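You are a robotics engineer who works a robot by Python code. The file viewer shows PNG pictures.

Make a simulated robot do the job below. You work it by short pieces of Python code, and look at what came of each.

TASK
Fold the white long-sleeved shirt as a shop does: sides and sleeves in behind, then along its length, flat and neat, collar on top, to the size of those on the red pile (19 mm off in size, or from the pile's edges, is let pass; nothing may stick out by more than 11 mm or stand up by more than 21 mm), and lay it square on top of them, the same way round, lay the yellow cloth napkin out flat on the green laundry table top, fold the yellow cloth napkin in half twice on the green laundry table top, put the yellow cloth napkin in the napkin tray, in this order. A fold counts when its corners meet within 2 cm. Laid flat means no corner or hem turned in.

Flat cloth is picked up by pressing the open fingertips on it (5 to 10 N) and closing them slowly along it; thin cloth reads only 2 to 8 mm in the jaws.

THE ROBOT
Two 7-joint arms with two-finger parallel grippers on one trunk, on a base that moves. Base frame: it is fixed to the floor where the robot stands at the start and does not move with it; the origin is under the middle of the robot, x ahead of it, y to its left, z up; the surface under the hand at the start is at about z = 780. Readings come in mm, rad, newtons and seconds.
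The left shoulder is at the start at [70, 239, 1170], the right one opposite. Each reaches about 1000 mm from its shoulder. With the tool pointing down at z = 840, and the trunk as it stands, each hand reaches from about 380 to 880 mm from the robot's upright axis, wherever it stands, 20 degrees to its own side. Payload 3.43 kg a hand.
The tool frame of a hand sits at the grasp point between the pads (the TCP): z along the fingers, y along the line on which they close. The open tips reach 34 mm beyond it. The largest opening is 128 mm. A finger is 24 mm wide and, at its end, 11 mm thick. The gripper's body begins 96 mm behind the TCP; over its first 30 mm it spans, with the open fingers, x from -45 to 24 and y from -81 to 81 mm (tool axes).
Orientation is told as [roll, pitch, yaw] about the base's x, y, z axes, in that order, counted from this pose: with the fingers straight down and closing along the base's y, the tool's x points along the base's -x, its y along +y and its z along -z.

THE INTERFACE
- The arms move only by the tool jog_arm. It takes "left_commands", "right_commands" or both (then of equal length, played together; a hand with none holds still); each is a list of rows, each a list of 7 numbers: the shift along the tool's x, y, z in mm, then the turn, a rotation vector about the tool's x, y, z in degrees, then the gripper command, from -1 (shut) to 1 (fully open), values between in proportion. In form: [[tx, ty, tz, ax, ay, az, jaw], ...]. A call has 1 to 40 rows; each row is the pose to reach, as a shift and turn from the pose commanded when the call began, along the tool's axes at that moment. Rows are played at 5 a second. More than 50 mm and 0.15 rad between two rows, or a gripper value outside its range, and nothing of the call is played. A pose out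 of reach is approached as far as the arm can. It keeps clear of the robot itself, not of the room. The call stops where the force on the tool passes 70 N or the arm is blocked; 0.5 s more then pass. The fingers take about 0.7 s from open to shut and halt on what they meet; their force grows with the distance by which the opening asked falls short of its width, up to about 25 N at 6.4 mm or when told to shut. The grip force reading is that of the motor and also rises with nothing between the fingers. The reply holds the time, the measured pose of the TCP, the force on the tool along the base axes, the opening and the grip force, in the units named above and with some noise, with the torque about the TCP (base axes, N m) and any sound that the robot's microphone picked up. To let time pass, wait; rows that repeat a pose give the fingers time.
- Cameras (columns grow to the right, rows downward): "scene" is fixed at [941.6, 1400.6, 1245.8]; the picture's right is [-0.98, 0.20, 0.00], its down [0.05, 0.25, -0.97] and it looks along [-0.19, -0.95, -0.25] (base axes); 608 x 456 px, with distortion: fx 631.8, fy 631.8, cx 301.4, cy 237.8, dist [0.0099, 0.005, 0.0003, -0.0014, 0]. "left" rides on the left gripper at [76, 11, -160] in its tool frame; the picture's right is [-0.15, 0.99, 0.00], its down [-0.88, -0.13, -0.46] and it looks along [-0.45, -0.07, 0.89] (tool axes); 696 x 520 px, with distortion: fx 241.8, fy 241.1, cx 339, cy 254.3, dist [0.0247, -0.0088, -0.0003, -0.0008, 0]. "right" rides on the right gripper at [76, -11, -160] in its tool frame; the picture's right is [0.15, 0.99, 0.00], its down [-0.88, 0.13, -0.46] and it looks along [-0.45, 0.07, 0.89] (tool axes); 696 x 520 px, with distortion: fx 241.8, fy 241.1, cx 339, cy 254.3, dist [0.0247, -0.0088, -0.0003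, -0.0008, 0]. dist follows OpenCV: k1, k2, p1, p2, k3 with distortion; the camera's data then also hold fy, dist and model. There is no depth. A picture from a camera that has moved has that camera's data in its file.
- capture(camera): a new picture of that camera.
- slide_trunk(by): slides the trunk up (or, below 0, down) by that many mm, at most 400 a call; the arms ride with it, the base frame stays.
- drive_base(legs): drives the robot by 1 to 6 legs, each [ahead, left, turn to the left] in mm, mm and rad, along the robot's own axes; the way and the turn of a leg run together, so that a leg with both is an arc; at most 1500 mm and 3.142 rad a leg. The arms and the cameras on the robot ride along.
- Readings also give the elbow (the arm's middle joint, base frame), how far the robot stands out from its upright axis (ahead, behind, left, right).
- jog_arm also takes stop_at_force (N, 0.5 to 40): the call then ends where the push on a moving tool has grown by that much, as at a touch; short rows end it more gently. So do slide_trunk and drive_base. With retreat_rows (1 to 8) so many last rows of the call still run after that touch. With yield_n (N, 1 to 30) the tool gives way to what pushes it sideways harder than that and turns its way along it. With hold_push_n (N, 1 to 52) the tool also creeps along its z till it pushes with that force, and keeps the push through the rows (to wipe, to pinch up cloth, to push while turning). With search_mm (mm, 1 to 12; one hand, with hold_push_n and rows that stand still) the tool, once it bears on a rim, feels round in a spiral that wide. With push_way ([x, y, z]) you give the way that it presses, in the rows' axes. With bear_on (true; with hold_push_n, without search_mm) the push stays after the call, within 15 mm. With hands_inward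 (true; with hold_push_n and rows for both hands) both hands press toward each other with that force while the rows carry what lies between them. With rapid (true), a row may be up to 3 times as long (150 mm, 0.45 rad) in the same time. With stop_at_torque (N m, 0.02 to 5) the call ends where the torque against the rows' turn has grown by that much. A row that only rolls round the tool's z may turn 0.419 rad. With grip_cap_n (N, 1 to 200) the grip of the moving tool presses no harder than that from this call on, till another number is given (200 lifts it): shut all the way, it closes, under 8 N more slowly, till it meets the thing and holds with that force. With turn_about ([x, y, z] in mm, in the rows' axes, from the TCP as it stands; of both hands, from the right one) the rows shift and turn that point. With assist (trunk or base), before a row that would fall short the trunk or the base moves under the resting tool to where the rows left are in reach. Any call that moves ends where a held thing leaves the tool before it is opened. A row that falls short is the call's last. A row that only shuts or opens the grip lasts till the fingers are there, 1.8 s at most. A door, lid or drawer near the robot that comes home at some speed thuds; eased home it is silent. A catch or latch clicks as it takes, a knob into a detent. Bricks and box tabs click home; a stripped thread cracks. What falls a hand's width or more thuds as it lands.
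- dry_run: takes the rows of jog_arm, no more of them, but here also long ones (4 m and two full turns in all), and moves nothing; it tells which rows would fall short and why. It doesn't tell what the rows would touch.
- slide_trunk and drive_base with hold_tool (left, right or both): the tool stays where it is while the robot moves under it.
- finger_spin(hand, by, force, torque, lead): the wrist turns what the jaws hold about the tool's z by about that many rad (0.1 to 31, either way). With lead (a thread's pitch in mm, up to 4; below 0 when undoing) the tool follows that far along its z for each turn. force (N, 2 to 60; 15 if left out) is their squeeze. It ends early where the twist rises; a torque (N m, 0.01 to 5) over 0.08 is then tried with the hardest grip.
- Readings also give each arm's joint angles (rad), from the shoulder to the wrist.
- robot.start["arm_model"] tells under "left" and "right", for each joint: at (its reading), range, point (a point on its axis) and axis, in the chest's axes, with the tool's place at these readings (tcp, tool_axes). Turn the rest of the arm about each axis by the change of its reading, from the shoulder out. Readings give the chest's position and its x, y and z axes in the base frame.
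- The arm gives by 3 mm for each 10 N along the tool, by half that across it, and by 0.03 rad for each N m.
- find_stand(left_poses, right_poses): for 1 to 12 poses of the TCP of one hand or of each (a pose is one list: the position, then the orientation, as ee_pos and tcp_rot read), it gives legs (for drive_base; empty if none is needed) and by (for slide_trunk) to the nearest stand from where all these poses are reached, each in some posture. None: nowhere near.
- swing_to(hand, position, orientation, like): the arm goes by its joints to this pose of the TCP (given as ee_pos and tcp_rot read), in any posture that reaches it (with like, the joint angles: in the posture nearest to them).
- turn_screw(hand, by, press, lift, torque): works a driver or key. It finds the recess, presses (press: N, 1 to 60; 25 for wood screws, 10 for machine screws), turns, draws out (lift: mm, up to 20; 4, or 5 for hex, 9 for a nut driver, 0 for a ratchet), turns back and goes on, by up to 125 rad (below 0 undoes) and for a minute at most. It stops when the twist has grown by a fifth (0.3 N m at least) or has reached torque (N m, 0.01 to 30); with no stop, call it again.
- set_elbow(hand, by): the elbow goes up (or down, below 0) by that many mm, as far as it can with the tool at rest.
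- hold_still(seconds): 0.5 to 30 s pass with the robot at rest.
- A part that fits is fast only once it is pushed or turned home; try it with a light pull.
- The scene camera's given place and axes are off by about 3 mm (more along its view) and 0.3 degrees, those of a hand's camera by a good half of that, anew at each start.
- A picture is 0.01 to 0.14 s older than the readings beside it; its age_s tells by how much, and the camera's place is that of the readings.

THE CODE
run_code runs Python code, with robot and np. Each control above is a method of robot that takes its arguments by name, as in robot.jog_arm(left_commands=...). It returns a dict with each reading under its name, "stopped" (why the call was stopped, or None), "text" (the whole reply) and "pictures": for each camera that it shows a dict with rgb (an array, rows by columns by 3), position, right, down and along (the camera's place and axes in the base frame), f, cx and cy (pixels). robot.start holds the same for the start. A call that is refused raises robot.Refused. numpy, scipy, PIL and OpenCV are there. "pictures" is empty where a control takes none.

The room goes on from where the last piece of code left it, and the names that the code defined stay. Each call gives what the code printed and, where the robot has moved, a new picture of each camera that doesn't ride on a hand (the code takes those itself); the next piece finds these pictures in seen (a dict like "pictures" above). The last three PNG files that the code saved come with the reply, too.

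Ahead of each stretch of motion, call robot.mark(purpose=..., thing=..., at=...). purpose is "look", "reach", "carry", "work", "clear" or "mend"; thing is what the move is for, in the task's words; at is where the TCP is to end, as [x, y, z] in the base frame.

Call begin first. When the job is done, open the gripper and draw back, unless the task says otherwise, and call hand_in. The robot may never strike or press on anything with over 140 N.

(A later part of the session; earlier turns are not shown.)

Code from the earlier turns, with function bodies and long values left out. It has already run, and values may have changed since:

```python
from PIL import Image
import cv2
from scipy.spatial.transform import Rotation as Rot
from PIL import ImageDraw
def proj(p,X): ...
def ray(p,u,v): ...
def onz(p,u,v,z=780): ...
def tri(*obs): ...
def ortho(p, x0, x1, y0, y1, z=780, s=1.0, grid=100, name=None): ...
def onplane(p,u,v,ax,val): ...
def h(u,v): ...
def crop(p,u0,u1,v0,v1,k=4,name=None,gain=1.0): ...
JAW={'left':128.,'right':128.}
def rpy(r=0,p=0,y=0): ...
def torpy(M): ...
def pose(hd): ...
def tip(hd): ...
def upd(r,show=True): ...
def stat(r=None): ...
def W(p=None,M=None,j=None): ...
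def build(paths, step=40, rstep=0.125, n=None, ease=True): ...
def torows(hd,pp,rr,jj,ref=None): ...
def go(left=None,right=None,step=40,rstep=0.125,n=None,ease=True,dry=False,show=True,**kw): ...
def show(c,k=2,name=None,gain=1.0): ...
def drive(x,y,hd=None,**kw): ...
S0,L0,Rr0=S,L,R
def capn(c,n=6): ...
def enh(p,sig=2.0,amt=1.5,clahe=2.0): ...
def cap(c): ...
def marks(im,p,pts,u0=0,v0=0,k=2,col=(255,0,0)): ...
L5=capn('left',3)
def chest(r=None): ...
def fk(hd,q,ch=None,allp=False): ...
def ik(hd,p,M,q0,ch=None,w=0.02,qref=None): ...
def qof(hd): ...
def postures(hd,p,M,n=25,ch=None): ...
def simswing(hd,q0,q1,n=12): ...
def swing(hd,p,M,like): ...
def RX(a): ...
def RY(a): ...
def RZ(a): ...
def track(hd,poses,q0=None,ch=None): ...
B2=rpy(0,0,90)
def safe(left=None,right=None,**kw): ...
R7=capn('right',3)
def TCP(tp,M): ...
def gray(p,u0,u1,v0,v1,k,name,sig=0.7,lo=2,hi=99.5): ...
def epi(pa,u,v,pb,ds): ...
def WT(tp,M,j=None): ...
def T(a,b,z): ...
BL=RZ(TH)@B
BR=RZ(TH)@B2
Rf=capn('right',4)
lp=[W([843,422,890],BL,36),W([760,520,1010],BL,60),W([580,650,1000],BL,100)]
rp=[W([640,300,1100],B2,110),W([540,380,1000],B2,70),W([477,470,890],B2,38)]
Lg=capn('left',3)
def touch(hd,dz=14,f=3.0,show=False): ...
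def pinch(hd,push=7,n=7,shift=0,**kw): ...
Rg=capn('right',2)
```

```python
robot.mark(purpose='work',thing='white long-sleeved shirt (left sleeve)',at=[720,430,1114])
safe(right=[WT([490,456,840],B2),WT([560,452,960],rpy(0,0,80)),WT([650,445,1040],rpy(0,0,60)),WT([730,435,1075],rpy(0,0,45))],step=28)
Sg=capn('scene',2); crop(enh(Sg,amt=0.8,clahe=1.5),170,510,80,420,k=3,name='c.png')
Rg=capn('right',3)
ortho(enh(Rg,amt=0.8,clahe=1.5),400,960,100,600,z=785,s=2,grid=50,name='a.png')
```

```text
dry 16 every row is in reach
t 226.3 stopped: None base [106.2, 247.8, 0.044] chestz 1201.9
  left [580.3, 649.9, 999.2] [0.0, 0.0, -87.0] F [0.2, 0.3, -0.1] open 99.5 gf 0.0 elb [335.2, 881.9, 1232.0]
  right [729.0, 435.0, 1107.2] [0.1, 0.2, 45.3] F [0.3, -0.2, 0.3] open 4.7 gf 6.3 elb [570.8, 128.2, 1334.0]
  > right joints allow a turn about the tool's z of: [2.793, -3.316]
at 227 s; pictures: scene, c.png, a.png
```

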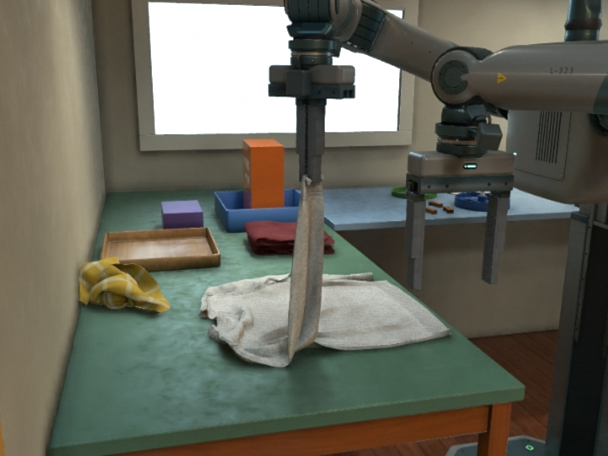

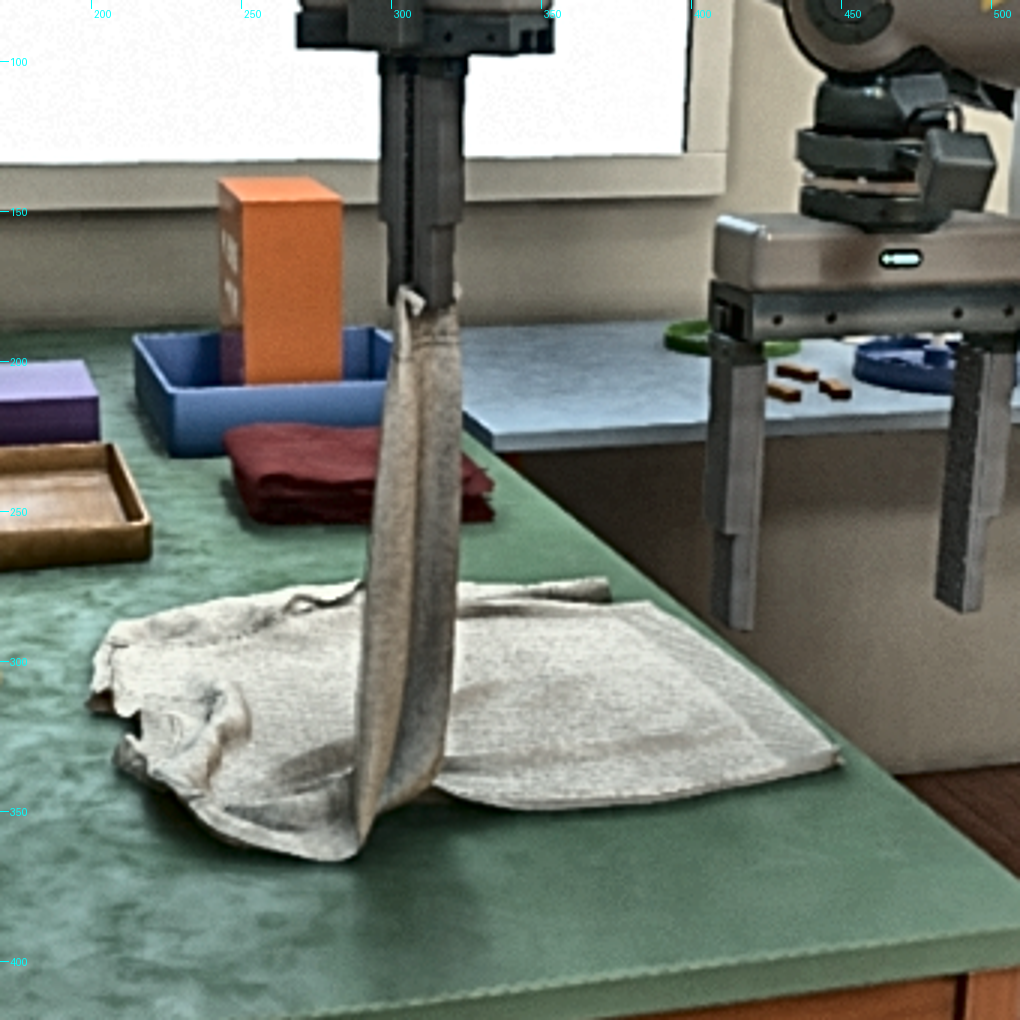

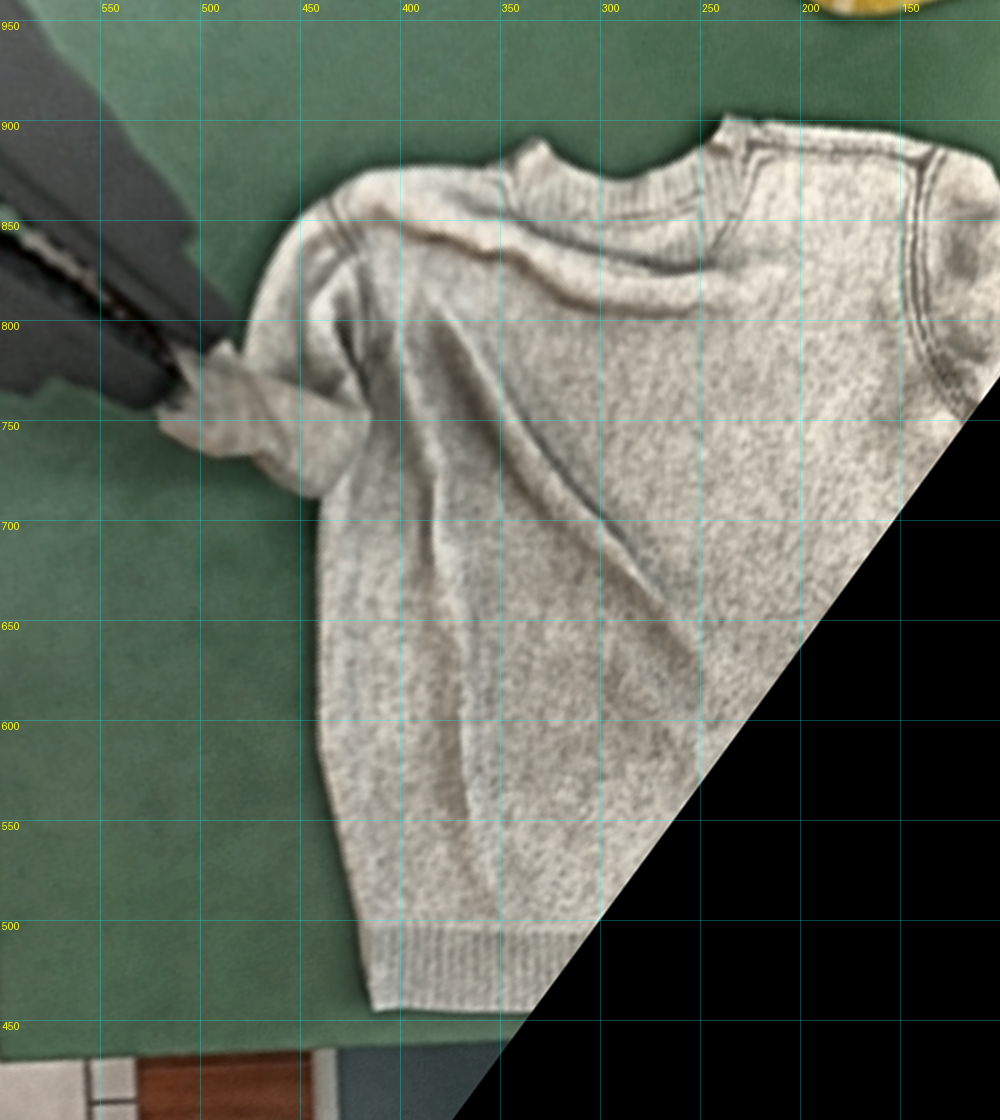

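```python
ims=[ortho(enh(q,amt=0.6,clahe=1.5),490,790,-370,-90,z=824,s=2.2,grid=20) for q in (Rr0,L5,R7,L0)]
w,hh=ims[0].size; M_=Image.new('RGB',(2*w,2*hh))
for i,im in enumerate(ims): M_.paste(im,((i%2)*w,(i//2)*hh))
M_.save('a.png')
Sg=capn('scene',6); crop(enh(Sg,amt=0.5,clahe=2),235,345,210,265,k=11,name='c.png',gain=1.3)
for q in [(256,238),(256,254),(333,239),(333,252),(300,240),(300,254)]: print(q,onplane(Sg,*q,1,-140))
```

```text
(256, 238) [ 740.7 -140.   840.8]
(256, 254) [ 741.4 -140.   798.6]
(333, 239) [ 539.2 -140.   827.7]
(333, 252) [ 538.7 -140.   792.5]
(300, 240) [ 626.9 -140.   829.6]
(300, 254) [ 626.8 -140.   792.1]
at 227 s; pictures: a.png, c.png
```

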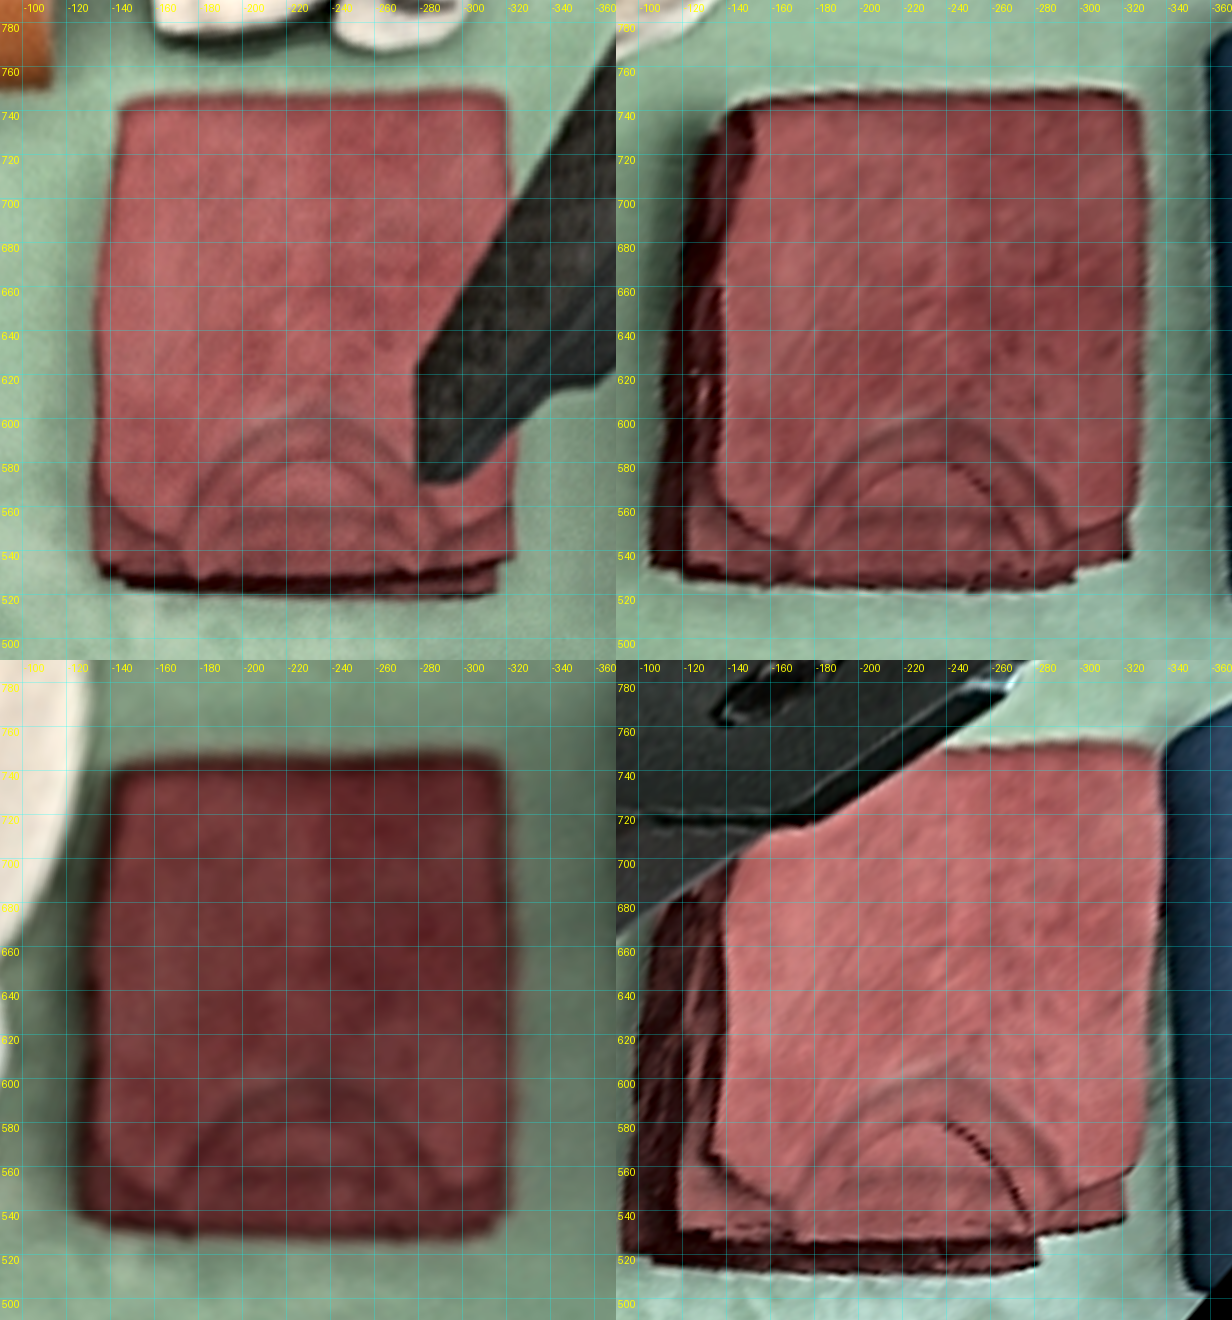

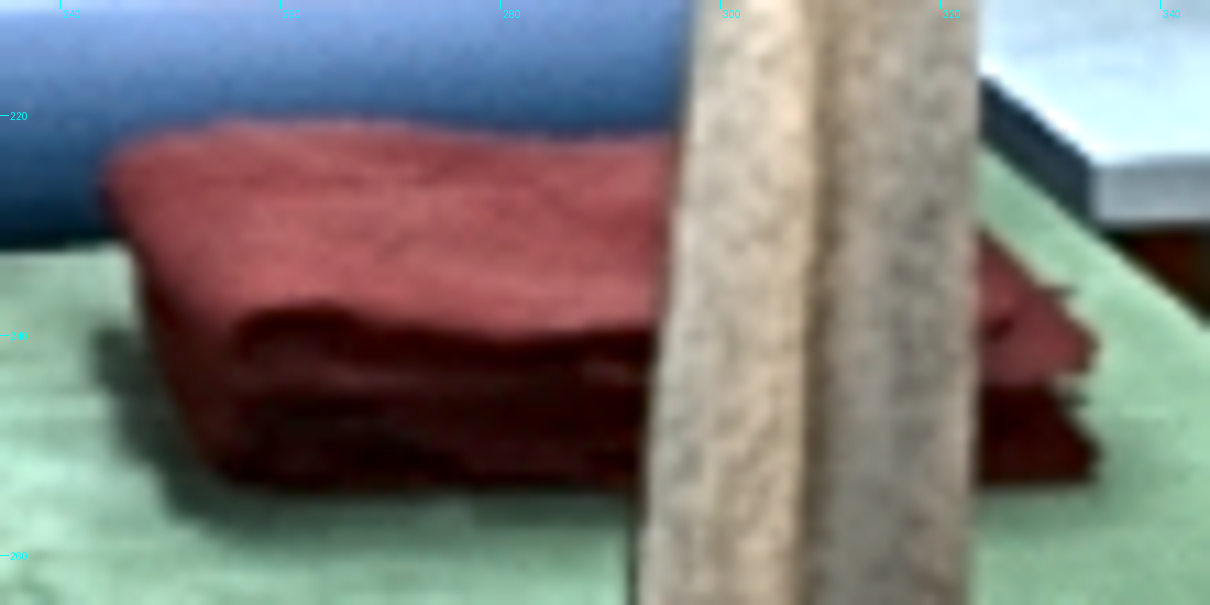

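```python
AX=3.7; Os=np.array([460.,260,780]); sx=RZ(AX)@[1,0,0]; sy=RZ(AX)@[0,1,0]
def SF(a,b,z): return Os+a*sx+b*sy+[0,0,z]
def toSF(X): d=np.array(X,float)-Os; return np.round([d@sx,d@sy,d[2]],1)
Mh=rpy(0,0,7)
robot.mark(purpose='reach',thing='white long-sleeved shirt (left hem corner)',at=[472,404,815])
safe(left=[WT([510,520,930],rpy(0,0,-35),60),WT([472,404,835],Mh,32)],step=30)
Lg=capn('left',2)
im=ortho(enh(Lg,amt=0.6,clahe=1.5),420,560,340,480,z=785,s=6,grid=20,name='a.png')
```

```text
dry 15 every row is in reach
t 230.5 stopped: None base [106.2, 247.8, 0.044] chestz 1205.4
  left [469.7, 403.6, 870.3] [-0.1, 0.2, 6.8] F [-0.6, -0.6, -0.1] open 31.5 gf 0.0 elb [511.5, 735.9, 1151.5]
  right [729.0, 434.9, 1107.3] [-0.1, 0.1, 45.3] F [-0.9, 0.1, -0.9] open 4.7 gf 6.4 elb [576.4, 131.7, 1338.5]
  > left joints allow a turn about the tool's z of: [5.236, -1.222]
at 231 s; pictures: scene, a.png
```

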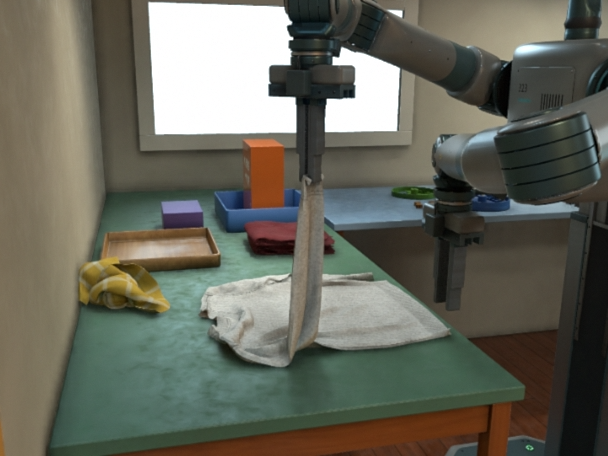

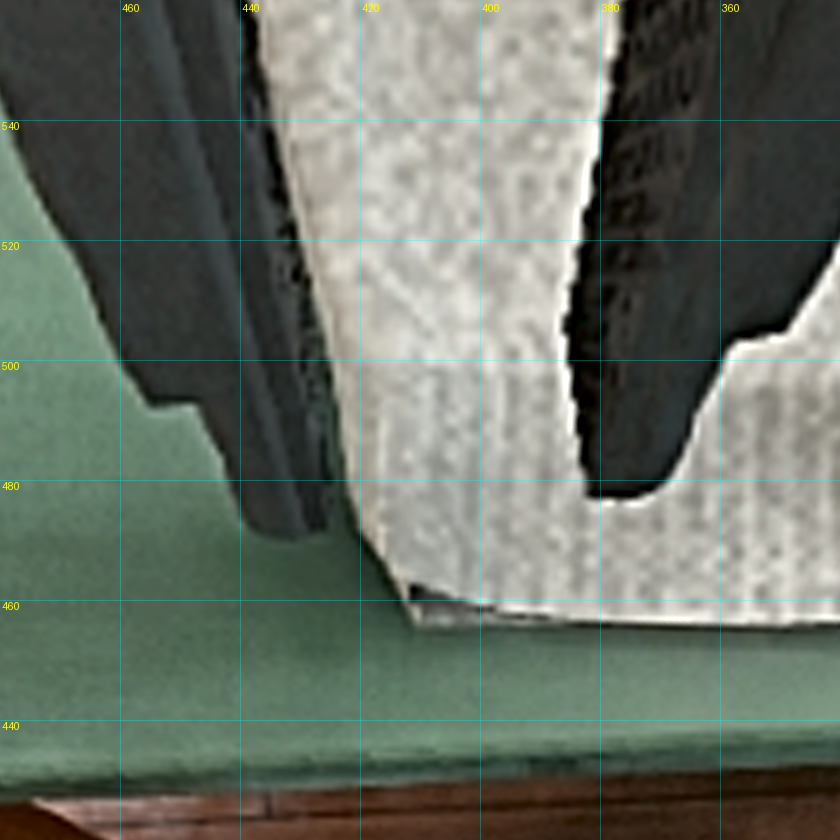

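```python
go(left=WT([472,408,791],Mh,32),step=20,show=False)
touch('left',dz=12); print(tip('left'))
pinch('left',shift=-8); print(tip('left'))
Lg=capn('left',2); crop(enh(Lg,amt=0.6,clahe=1.5),240,440,120,300,k=5,name='a.png')
crop(enh(cap('scene'),amt=0.8,clahe=1.5),380,520,280,390,k=7,name='c.png')
```

```text
[474.9 408.  783.1]
t 235.5 stopped: None base [106.2, 247.9, 0.044] chestz 1201.2
  left [474.6, 400.4, 815.9] [0.2, -0.4, 7.2] F [0.9, 2.1, 5.3] open 2.8 gf 11.1 elb [507.8, 730.3, 1115.7]
  right [728.7, 434.9, 1107.4] [-0.1, 0.1, 45.3] F [-0.1, 0.8, -0.7] open 4.7 gf 7.0 elb [571.5, 130.2, 1335.8]
  > left joints allow a turn about the tool's z of: [5.236, -1.222]
[474.8 400.5 781.9]
at 236 s; pictures: scene, a.png, c.png
```

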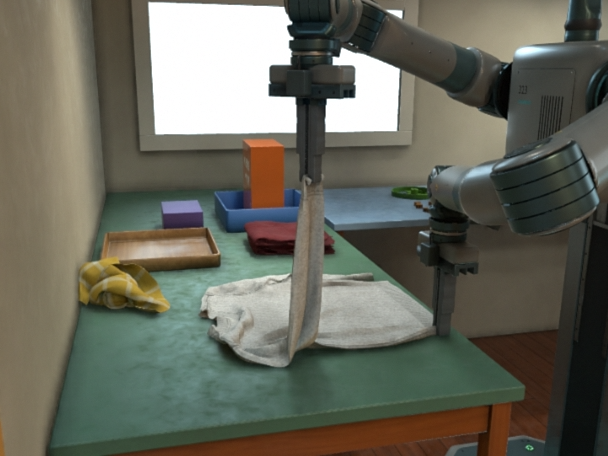

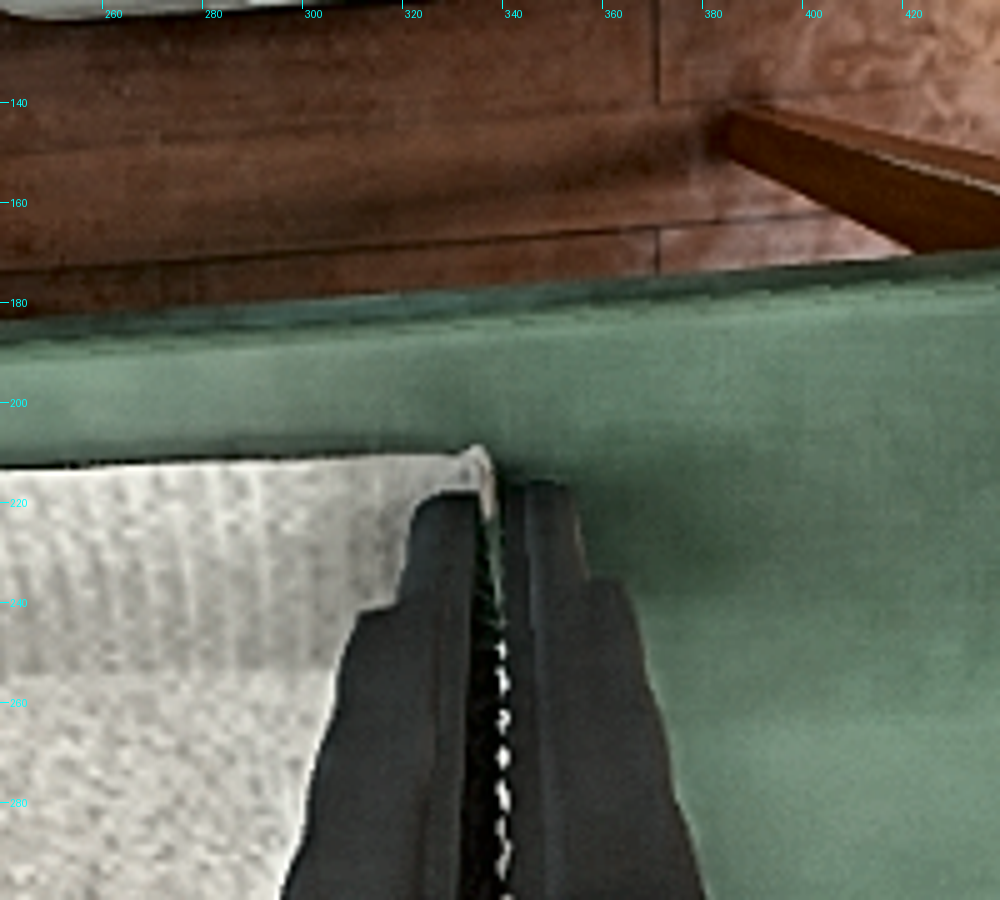

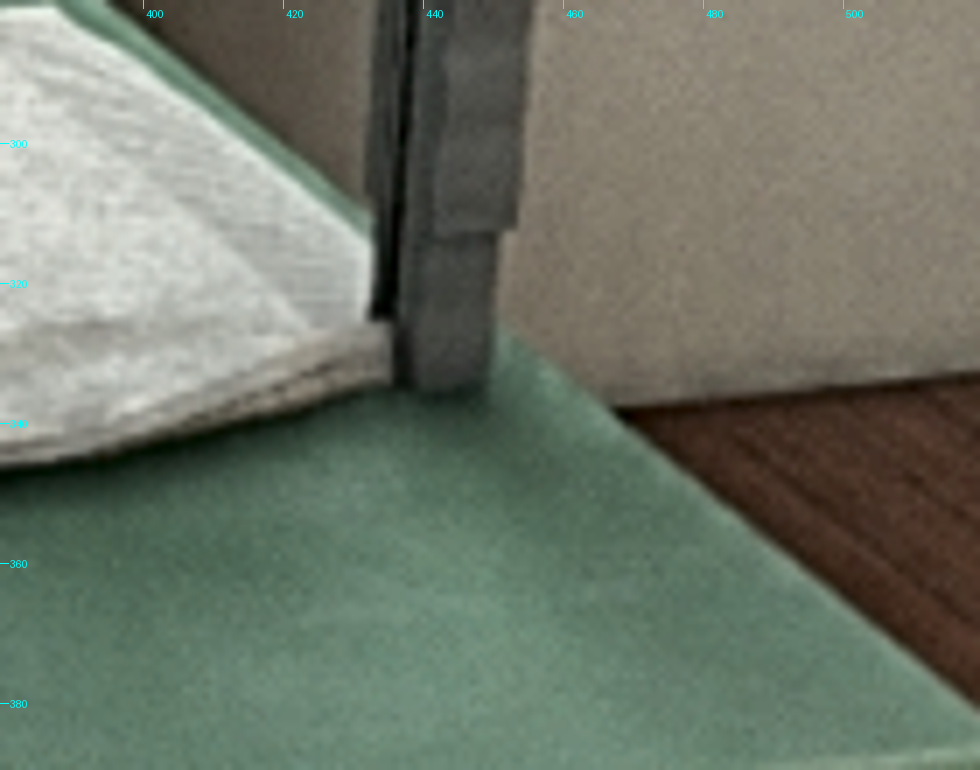

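```python
print(toSF(tip('left')),toSF(tip('right')))
Mx=rpy(0,0,AX)
def tilt(a,M=Mx): return Rot.from_rotvec(np.radians(a)*sx).as_matrix()@M
robot.mark(purpose='work',thing='white long-sleeved shirt (fold the left side in)',at=TCP(SF(14,46,17),tilt(30)).tolist())
lp=[WT(SF(20,124,30),Mh),WT(SF(17,92,47),tilt(8)),WT(SF(15,64,37),tilt(20)),WT(SF(14,46,19),tilt(30))]
Mq=rpy(0,0,30)
rp=[WT(SF(280,125,322),rpy(0,0,40)),WT(SF(280,70,342),rpy(0,0,35)),WT(SF(280,0,318),Mq),WT(SF(280,-70,272),Mq)]
safe(left=lp,right=rp,step=16)
Sg=capn('scene',2); crop(enh(Sg,amt=0.8,clahe=1.5),170,510,130,420,k=4,name='c.png')
Rg=capn('right',3); Lg=capn('left',2)
def orthoS(p,a0,a1,b0,b1,z=788,s=2,grid=50,name=None,lines=(92,-92)):
    As=np.arange(a1,a0,-1/s); Bs=np.arange(b1,b0,-1/s); Bm,Am=np.meshgrid(Bs,As)
    X=Os+Am[...,None]*sx+Bm[...,None]*sy; X[...,2]=z
    uv=proj(p,X).astype(np.float32); im=Image.fromarray(cv2.remap(p['rgb'],uv[...,0],uv[...,1],cv2.INTER_CUBIC)); d=ImageDraw.Draw(im,'RGBA')
    for a in range(int(np.ceil(a0/grid)*grid),int(a1),grid): d.line([(0,(a1-a)*s),(im.size[0],(a1-a)*s)],fill=(0,255,255,70)); d.text((2,(a1-a)*s),str(a),fill=(255,255,0))
    for b in range(int(np.ceil(b0/grid)*grid),int(b1),grid): d.line([((b1-b)*s,0),((b1-b)*s,im.size[1])],fill=(0,255,255,70)); d.text(((b1-b)*s+2,2),str(b),fill=(255,255,0))
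    for b in lines: d.line([((b1-b)*s,0),((b1-b)*s,im.size[1])],fill=(255,0,0,140))
    if name: im.save(name)
    return im
orthoS(enh(Rg,amt=0.8,clahe=1.5),-40,480,-260,260,name='a.png')
crop(enh(Lg,amt=0.6,clahe=1.5),180,560,80,320,k=3,name='b.png')
```

```text
[ 23.8 139.3   1.9] [279.4 157.2 293.4]
dry 18 every row is in reach
t 240.3 stopped: None base [106.2, 247.8, 0.044] chestz 1199.7
  left [471.8, 290.7, 828.2] [30.1, 0.3, 3.6] F [0.2, 1.0, -0.4] open 2.8 gf 10.3 elb [587.1, 474.5, 1142.1]
  right [742.4, 208.7, 1085.5] [-0.1, 0.1, 30.1] F [0.0, 0.3, -0.5] open 4.7 gf 6.0 elb [580.9, -85.7, 1339.5]
  > left joints allow a turn about the tool's z of: [5.061, -0.873]
  > right joints allow a turn about the tool's z of: [2.793, -3.665]
at 240 s; pictures: scene, c.png, a.png, b.png
```

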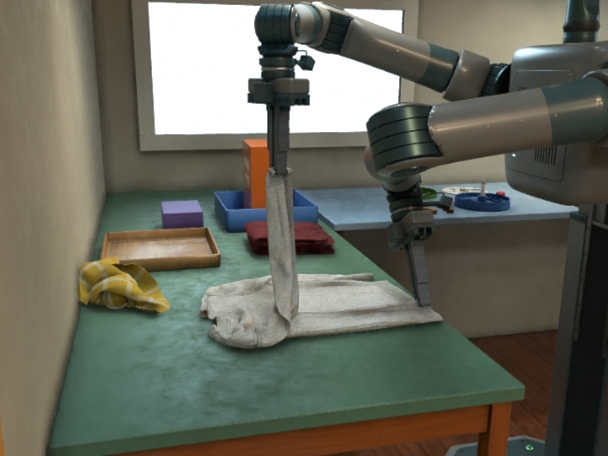

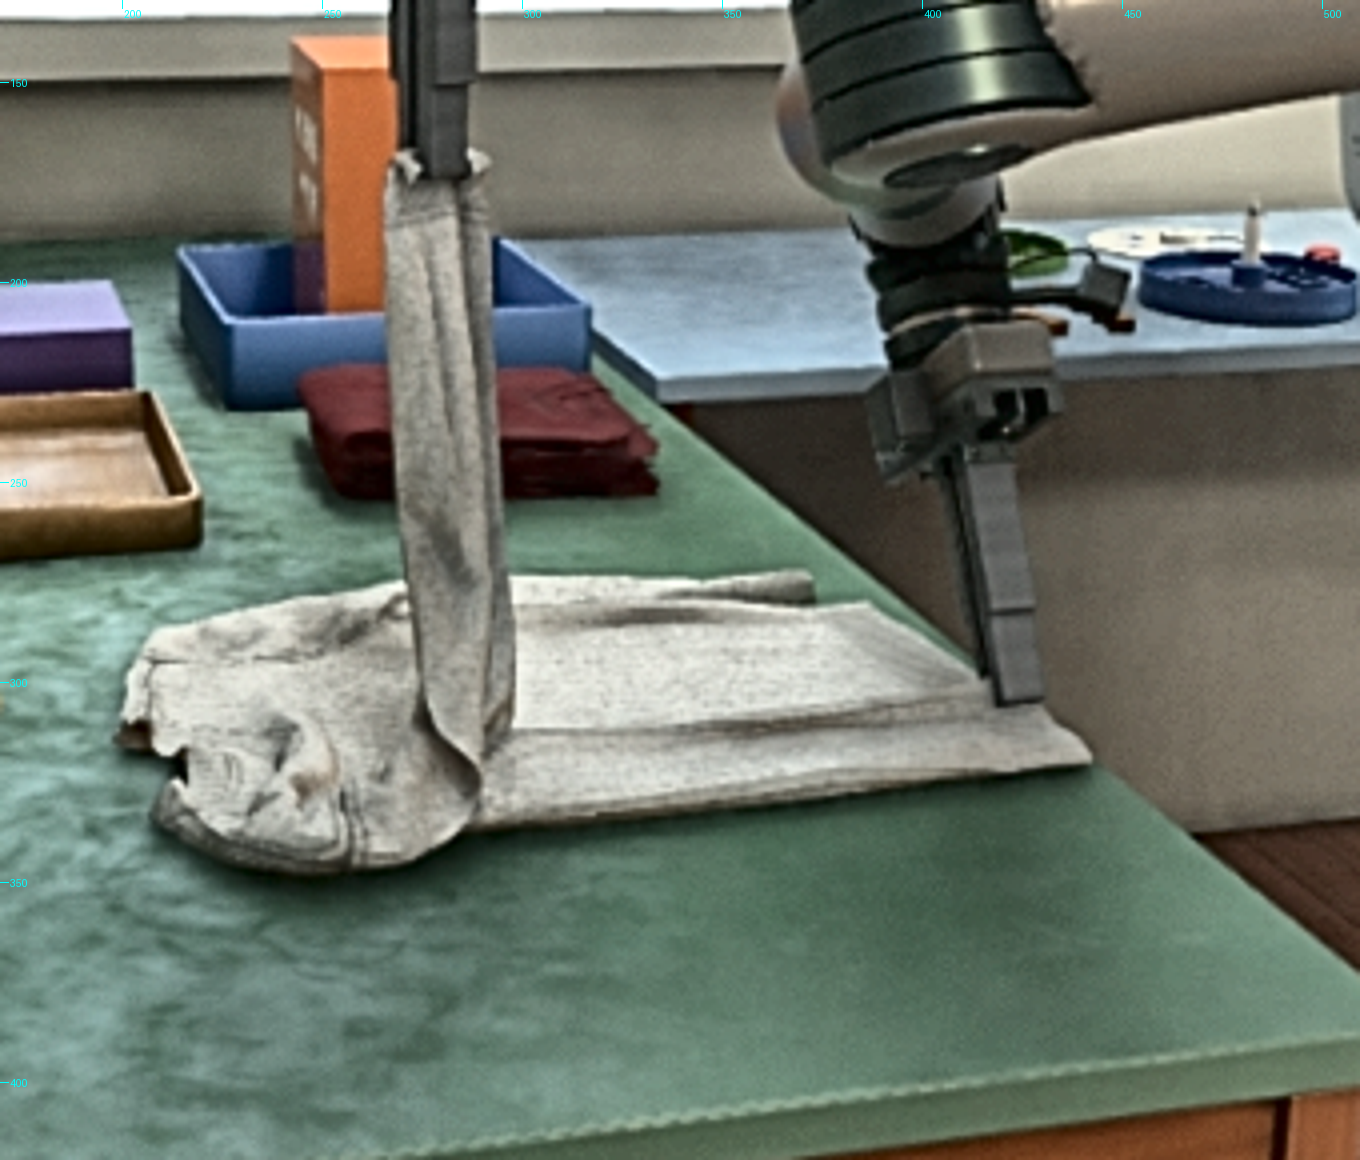

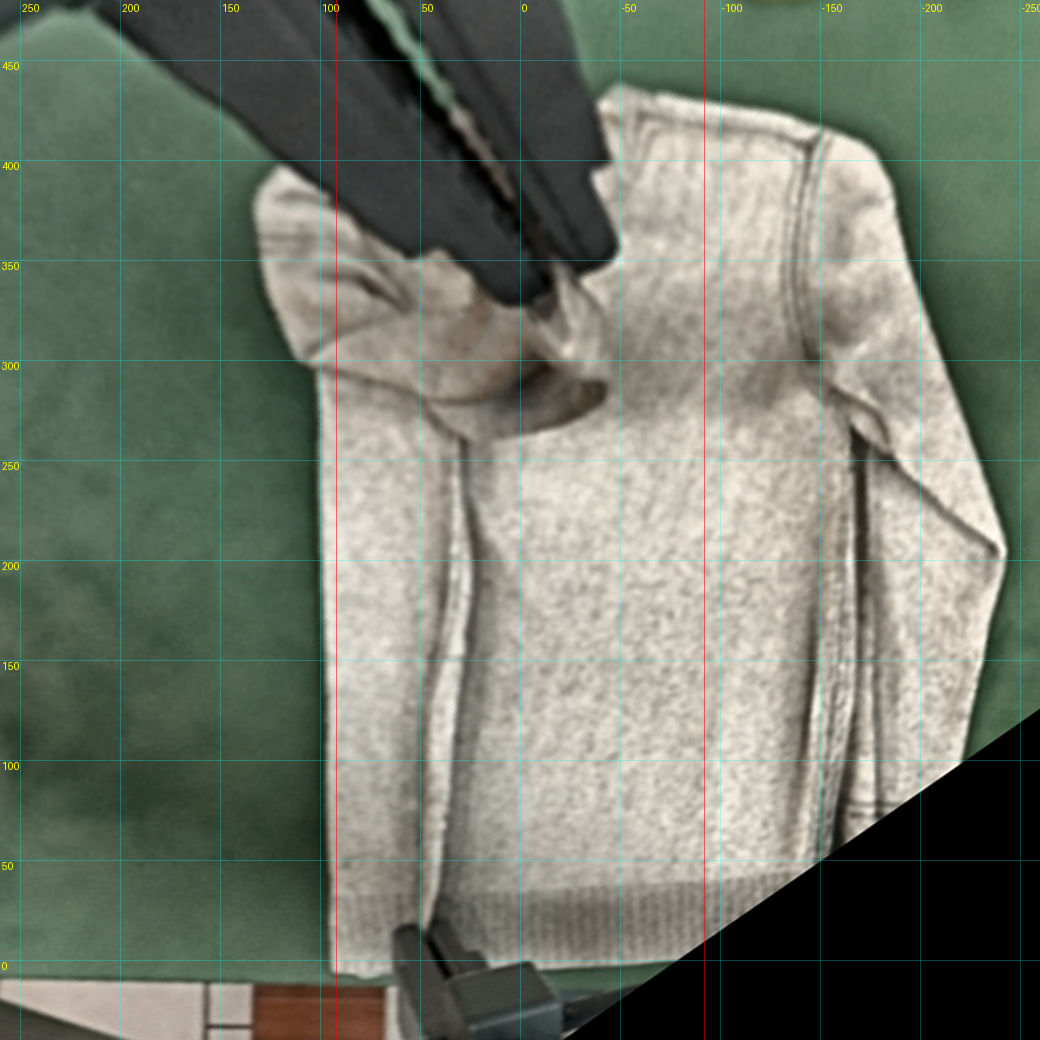

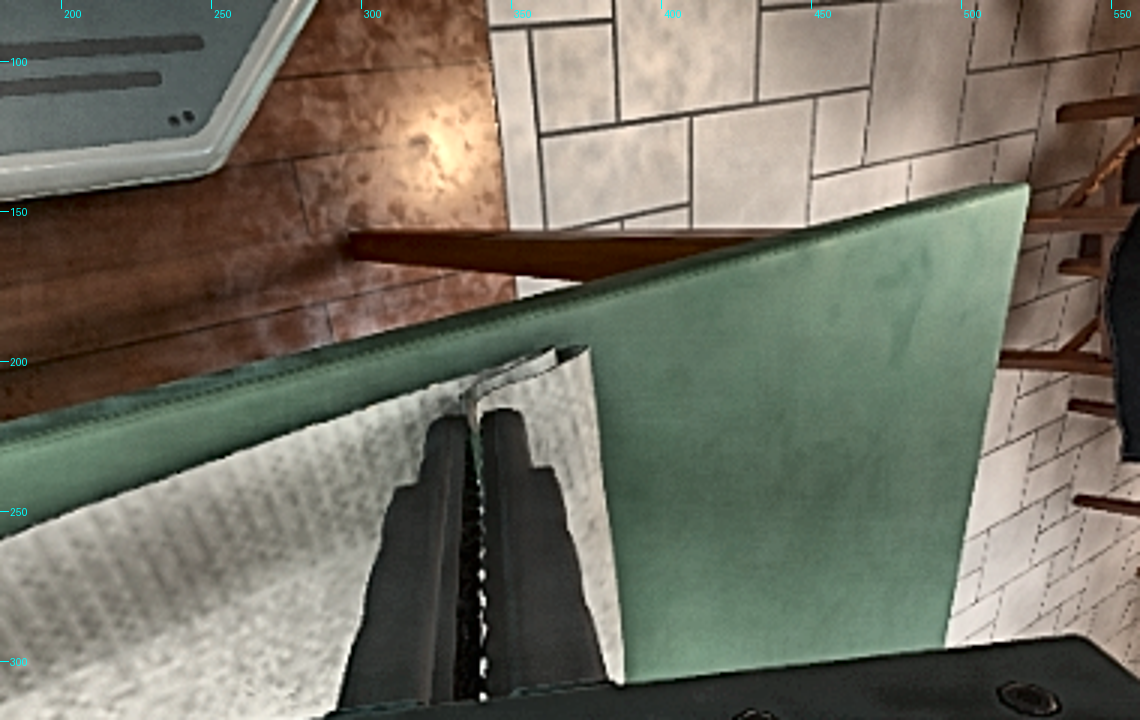

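```python
safe(left=WT(SF(15,39,17),tilt(30)),right=WT(SF(284,-92,262),Mq),step=10,show=False)
robot.mark(purpose='reach',thing='white long-sleeved shirt (left shoulder)',at=SF(375,125,130).tolist())
go(left=W(j=18),n=2,show=False)
pl,Mlq=pose('left')
safe(left=[W(pl-45*Mlq[:,2],Mlq,20),WT(SF(80,150,130),rpy(10,0,5),40),WT(SF(250,240,150),rpy(0,0,0),60),WT(SF(385,150,130),rpy(0,0,0),100)],step=35)
Sg=capn('scene',2); crop(enh(Sg,amt=0.8,clahe=1.5),170,510,200,420,k=4,name='c.png')
Rg=capn('right',3); Lg=capn('left',3)
orthoS(enh(Rg,amt=0.8,clahe=1.5),-40,480,-260,260,name='a.png')
orthoS(enh(Lg,amt=0.6,clahe=1.5),220,480,-60,200,s=4,grid=20,z=790,name='b.png')
```

```text
dry 4 every row is in reach
dry 18 every row is in reach
t 247.4 stopped: None base [106.2, 247.8, 0.044] chestz 1205.8
  left [834.4, 438.2, 941.7] [0.0, 0.1, 0.1] F [-0.5, 0.4, 0.6] open 102.6 gf 0.2 elb [564.5, 645.5, 1209.8]
  right [752.5, 187.6, 1076.2] [-0.1, 0.1, 30.1] F [0.1, -0.5, 0.3] open 4.7 gf 5.8 elb [576.2, -106.4, 1338.4]
  > left joints allow a turn about the tool's z of: [3.665, -2.269]
at 247 s; pictures: scene, c.png, a.png, b.png
```

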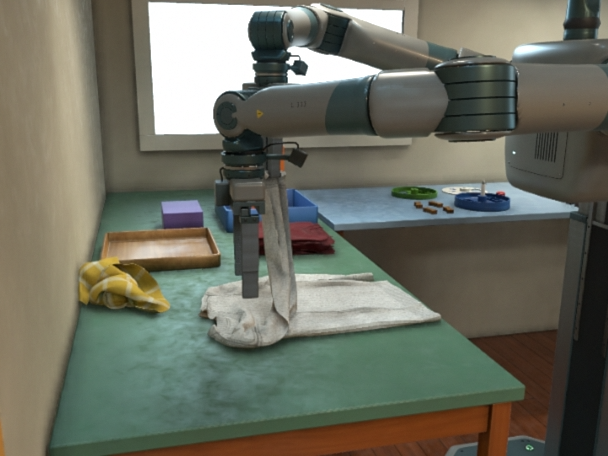

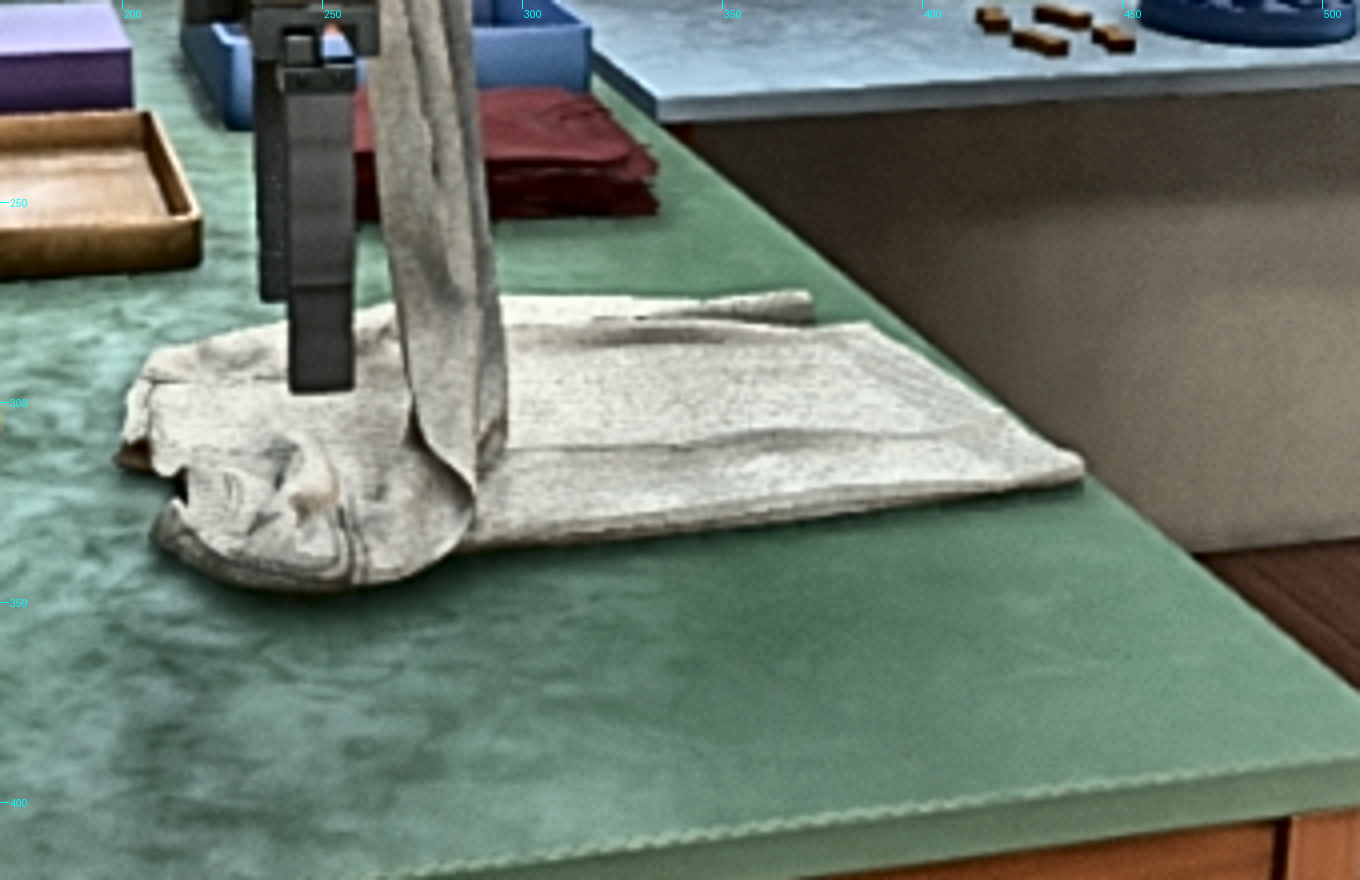

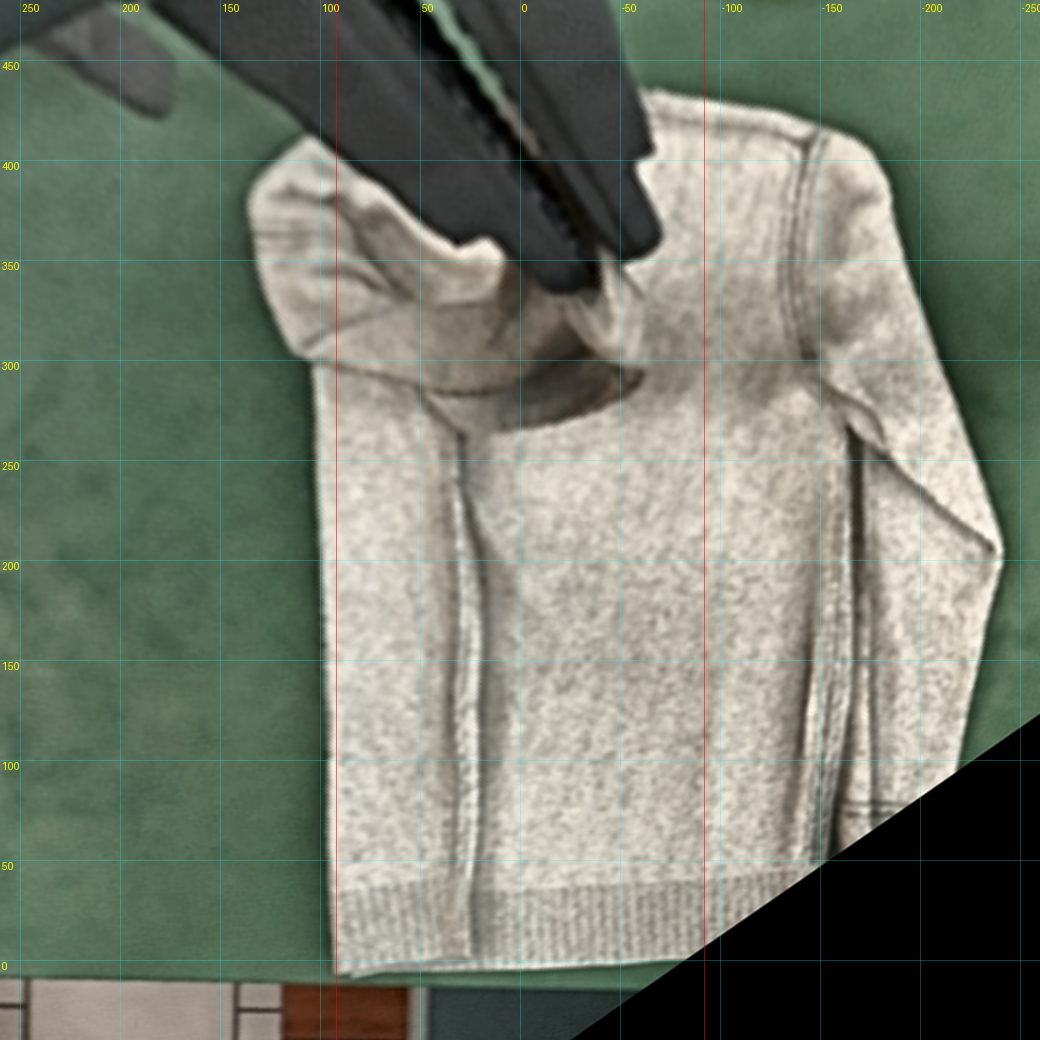

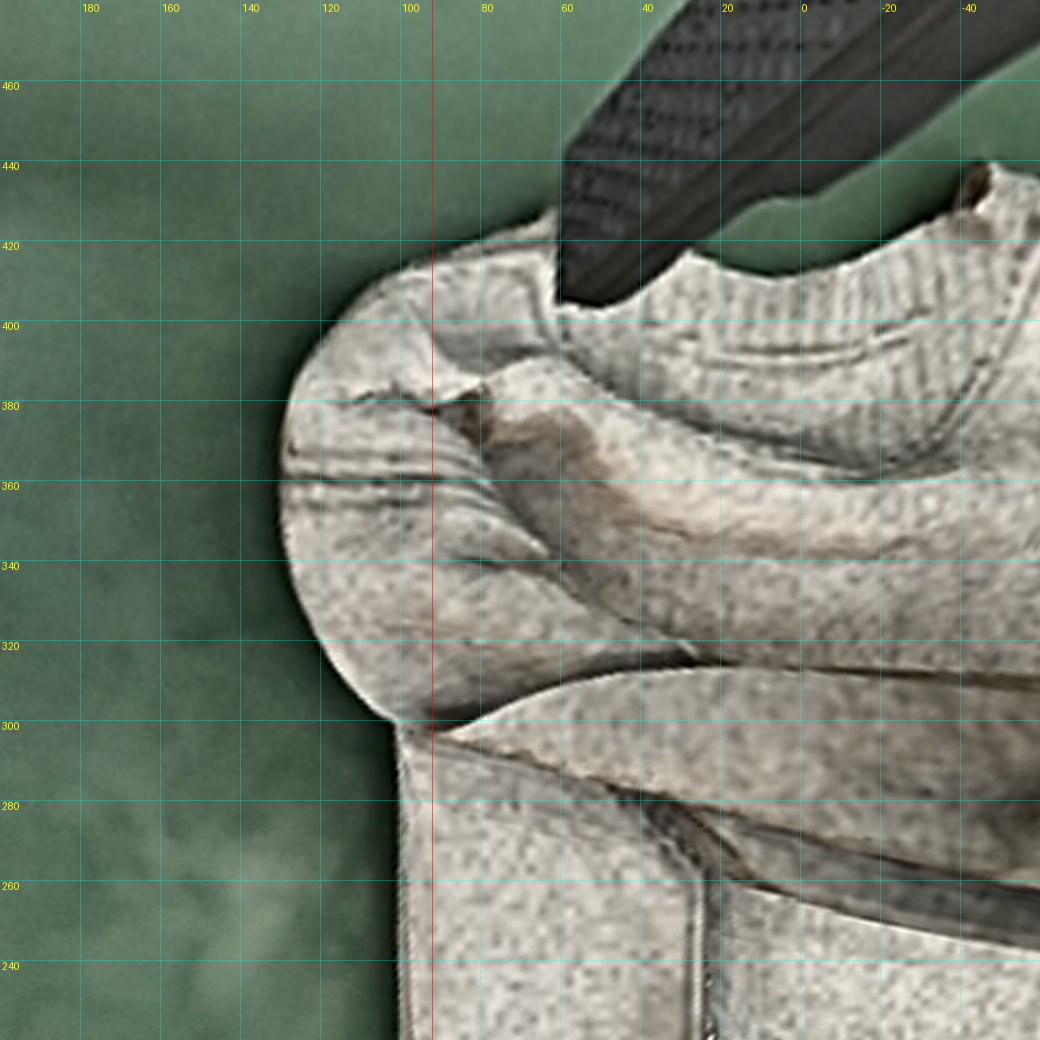

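```python
robot.mark(purpose='reach',thing='white long-sleeved shirt (left shoulder)',at=SF(362,126,36).tolist())
Ms=tilt(-6)
safe(left=[WT(SF(364,128,60),Ms,42),WT(SF(362,126,14),Ms,36)],step=22,show=False)
touch('left',dz=15); print(toSF(tip('left')))
pinch('left',shift=-8); print(toSF(tip('left')))
Lg=capn('left',2); crop(enh(Lg,amt=0.6,clahe=1.5),200,440,100,300,k=5,name='a.png')
crop(enh(cap('scene'),amt=0.8,clahe=1.5),180,340,260,380,k=7,name='c.png')
```

```text
dry 7 every row is in reach
[361.1 124.    2.9]
t 253.4 stopped: None base [106.2, 247.8, 0.044] chestz 1199.6
  left [815.0, 404.5, 816.3] [-6.3, -0.2, 3.7] F [0.2, 1.1, 6.0] open 4.8 gf 3.8 elb [558.0, 642.5, 1131.9]
  right [752.3, 187.5, 1076.3] [-0.1, 0.1, 30.1] F [0.3, -0.4, 0.0] open 4.7 gf 6.2 elb [573.6, -104.2, 1332.9]
  > left joints allow a turn about the tool's z of: [3.84, -2.094]
[363.7 117.6   2.5]
at 254 s; pictures: scene, a.png, c.png
```

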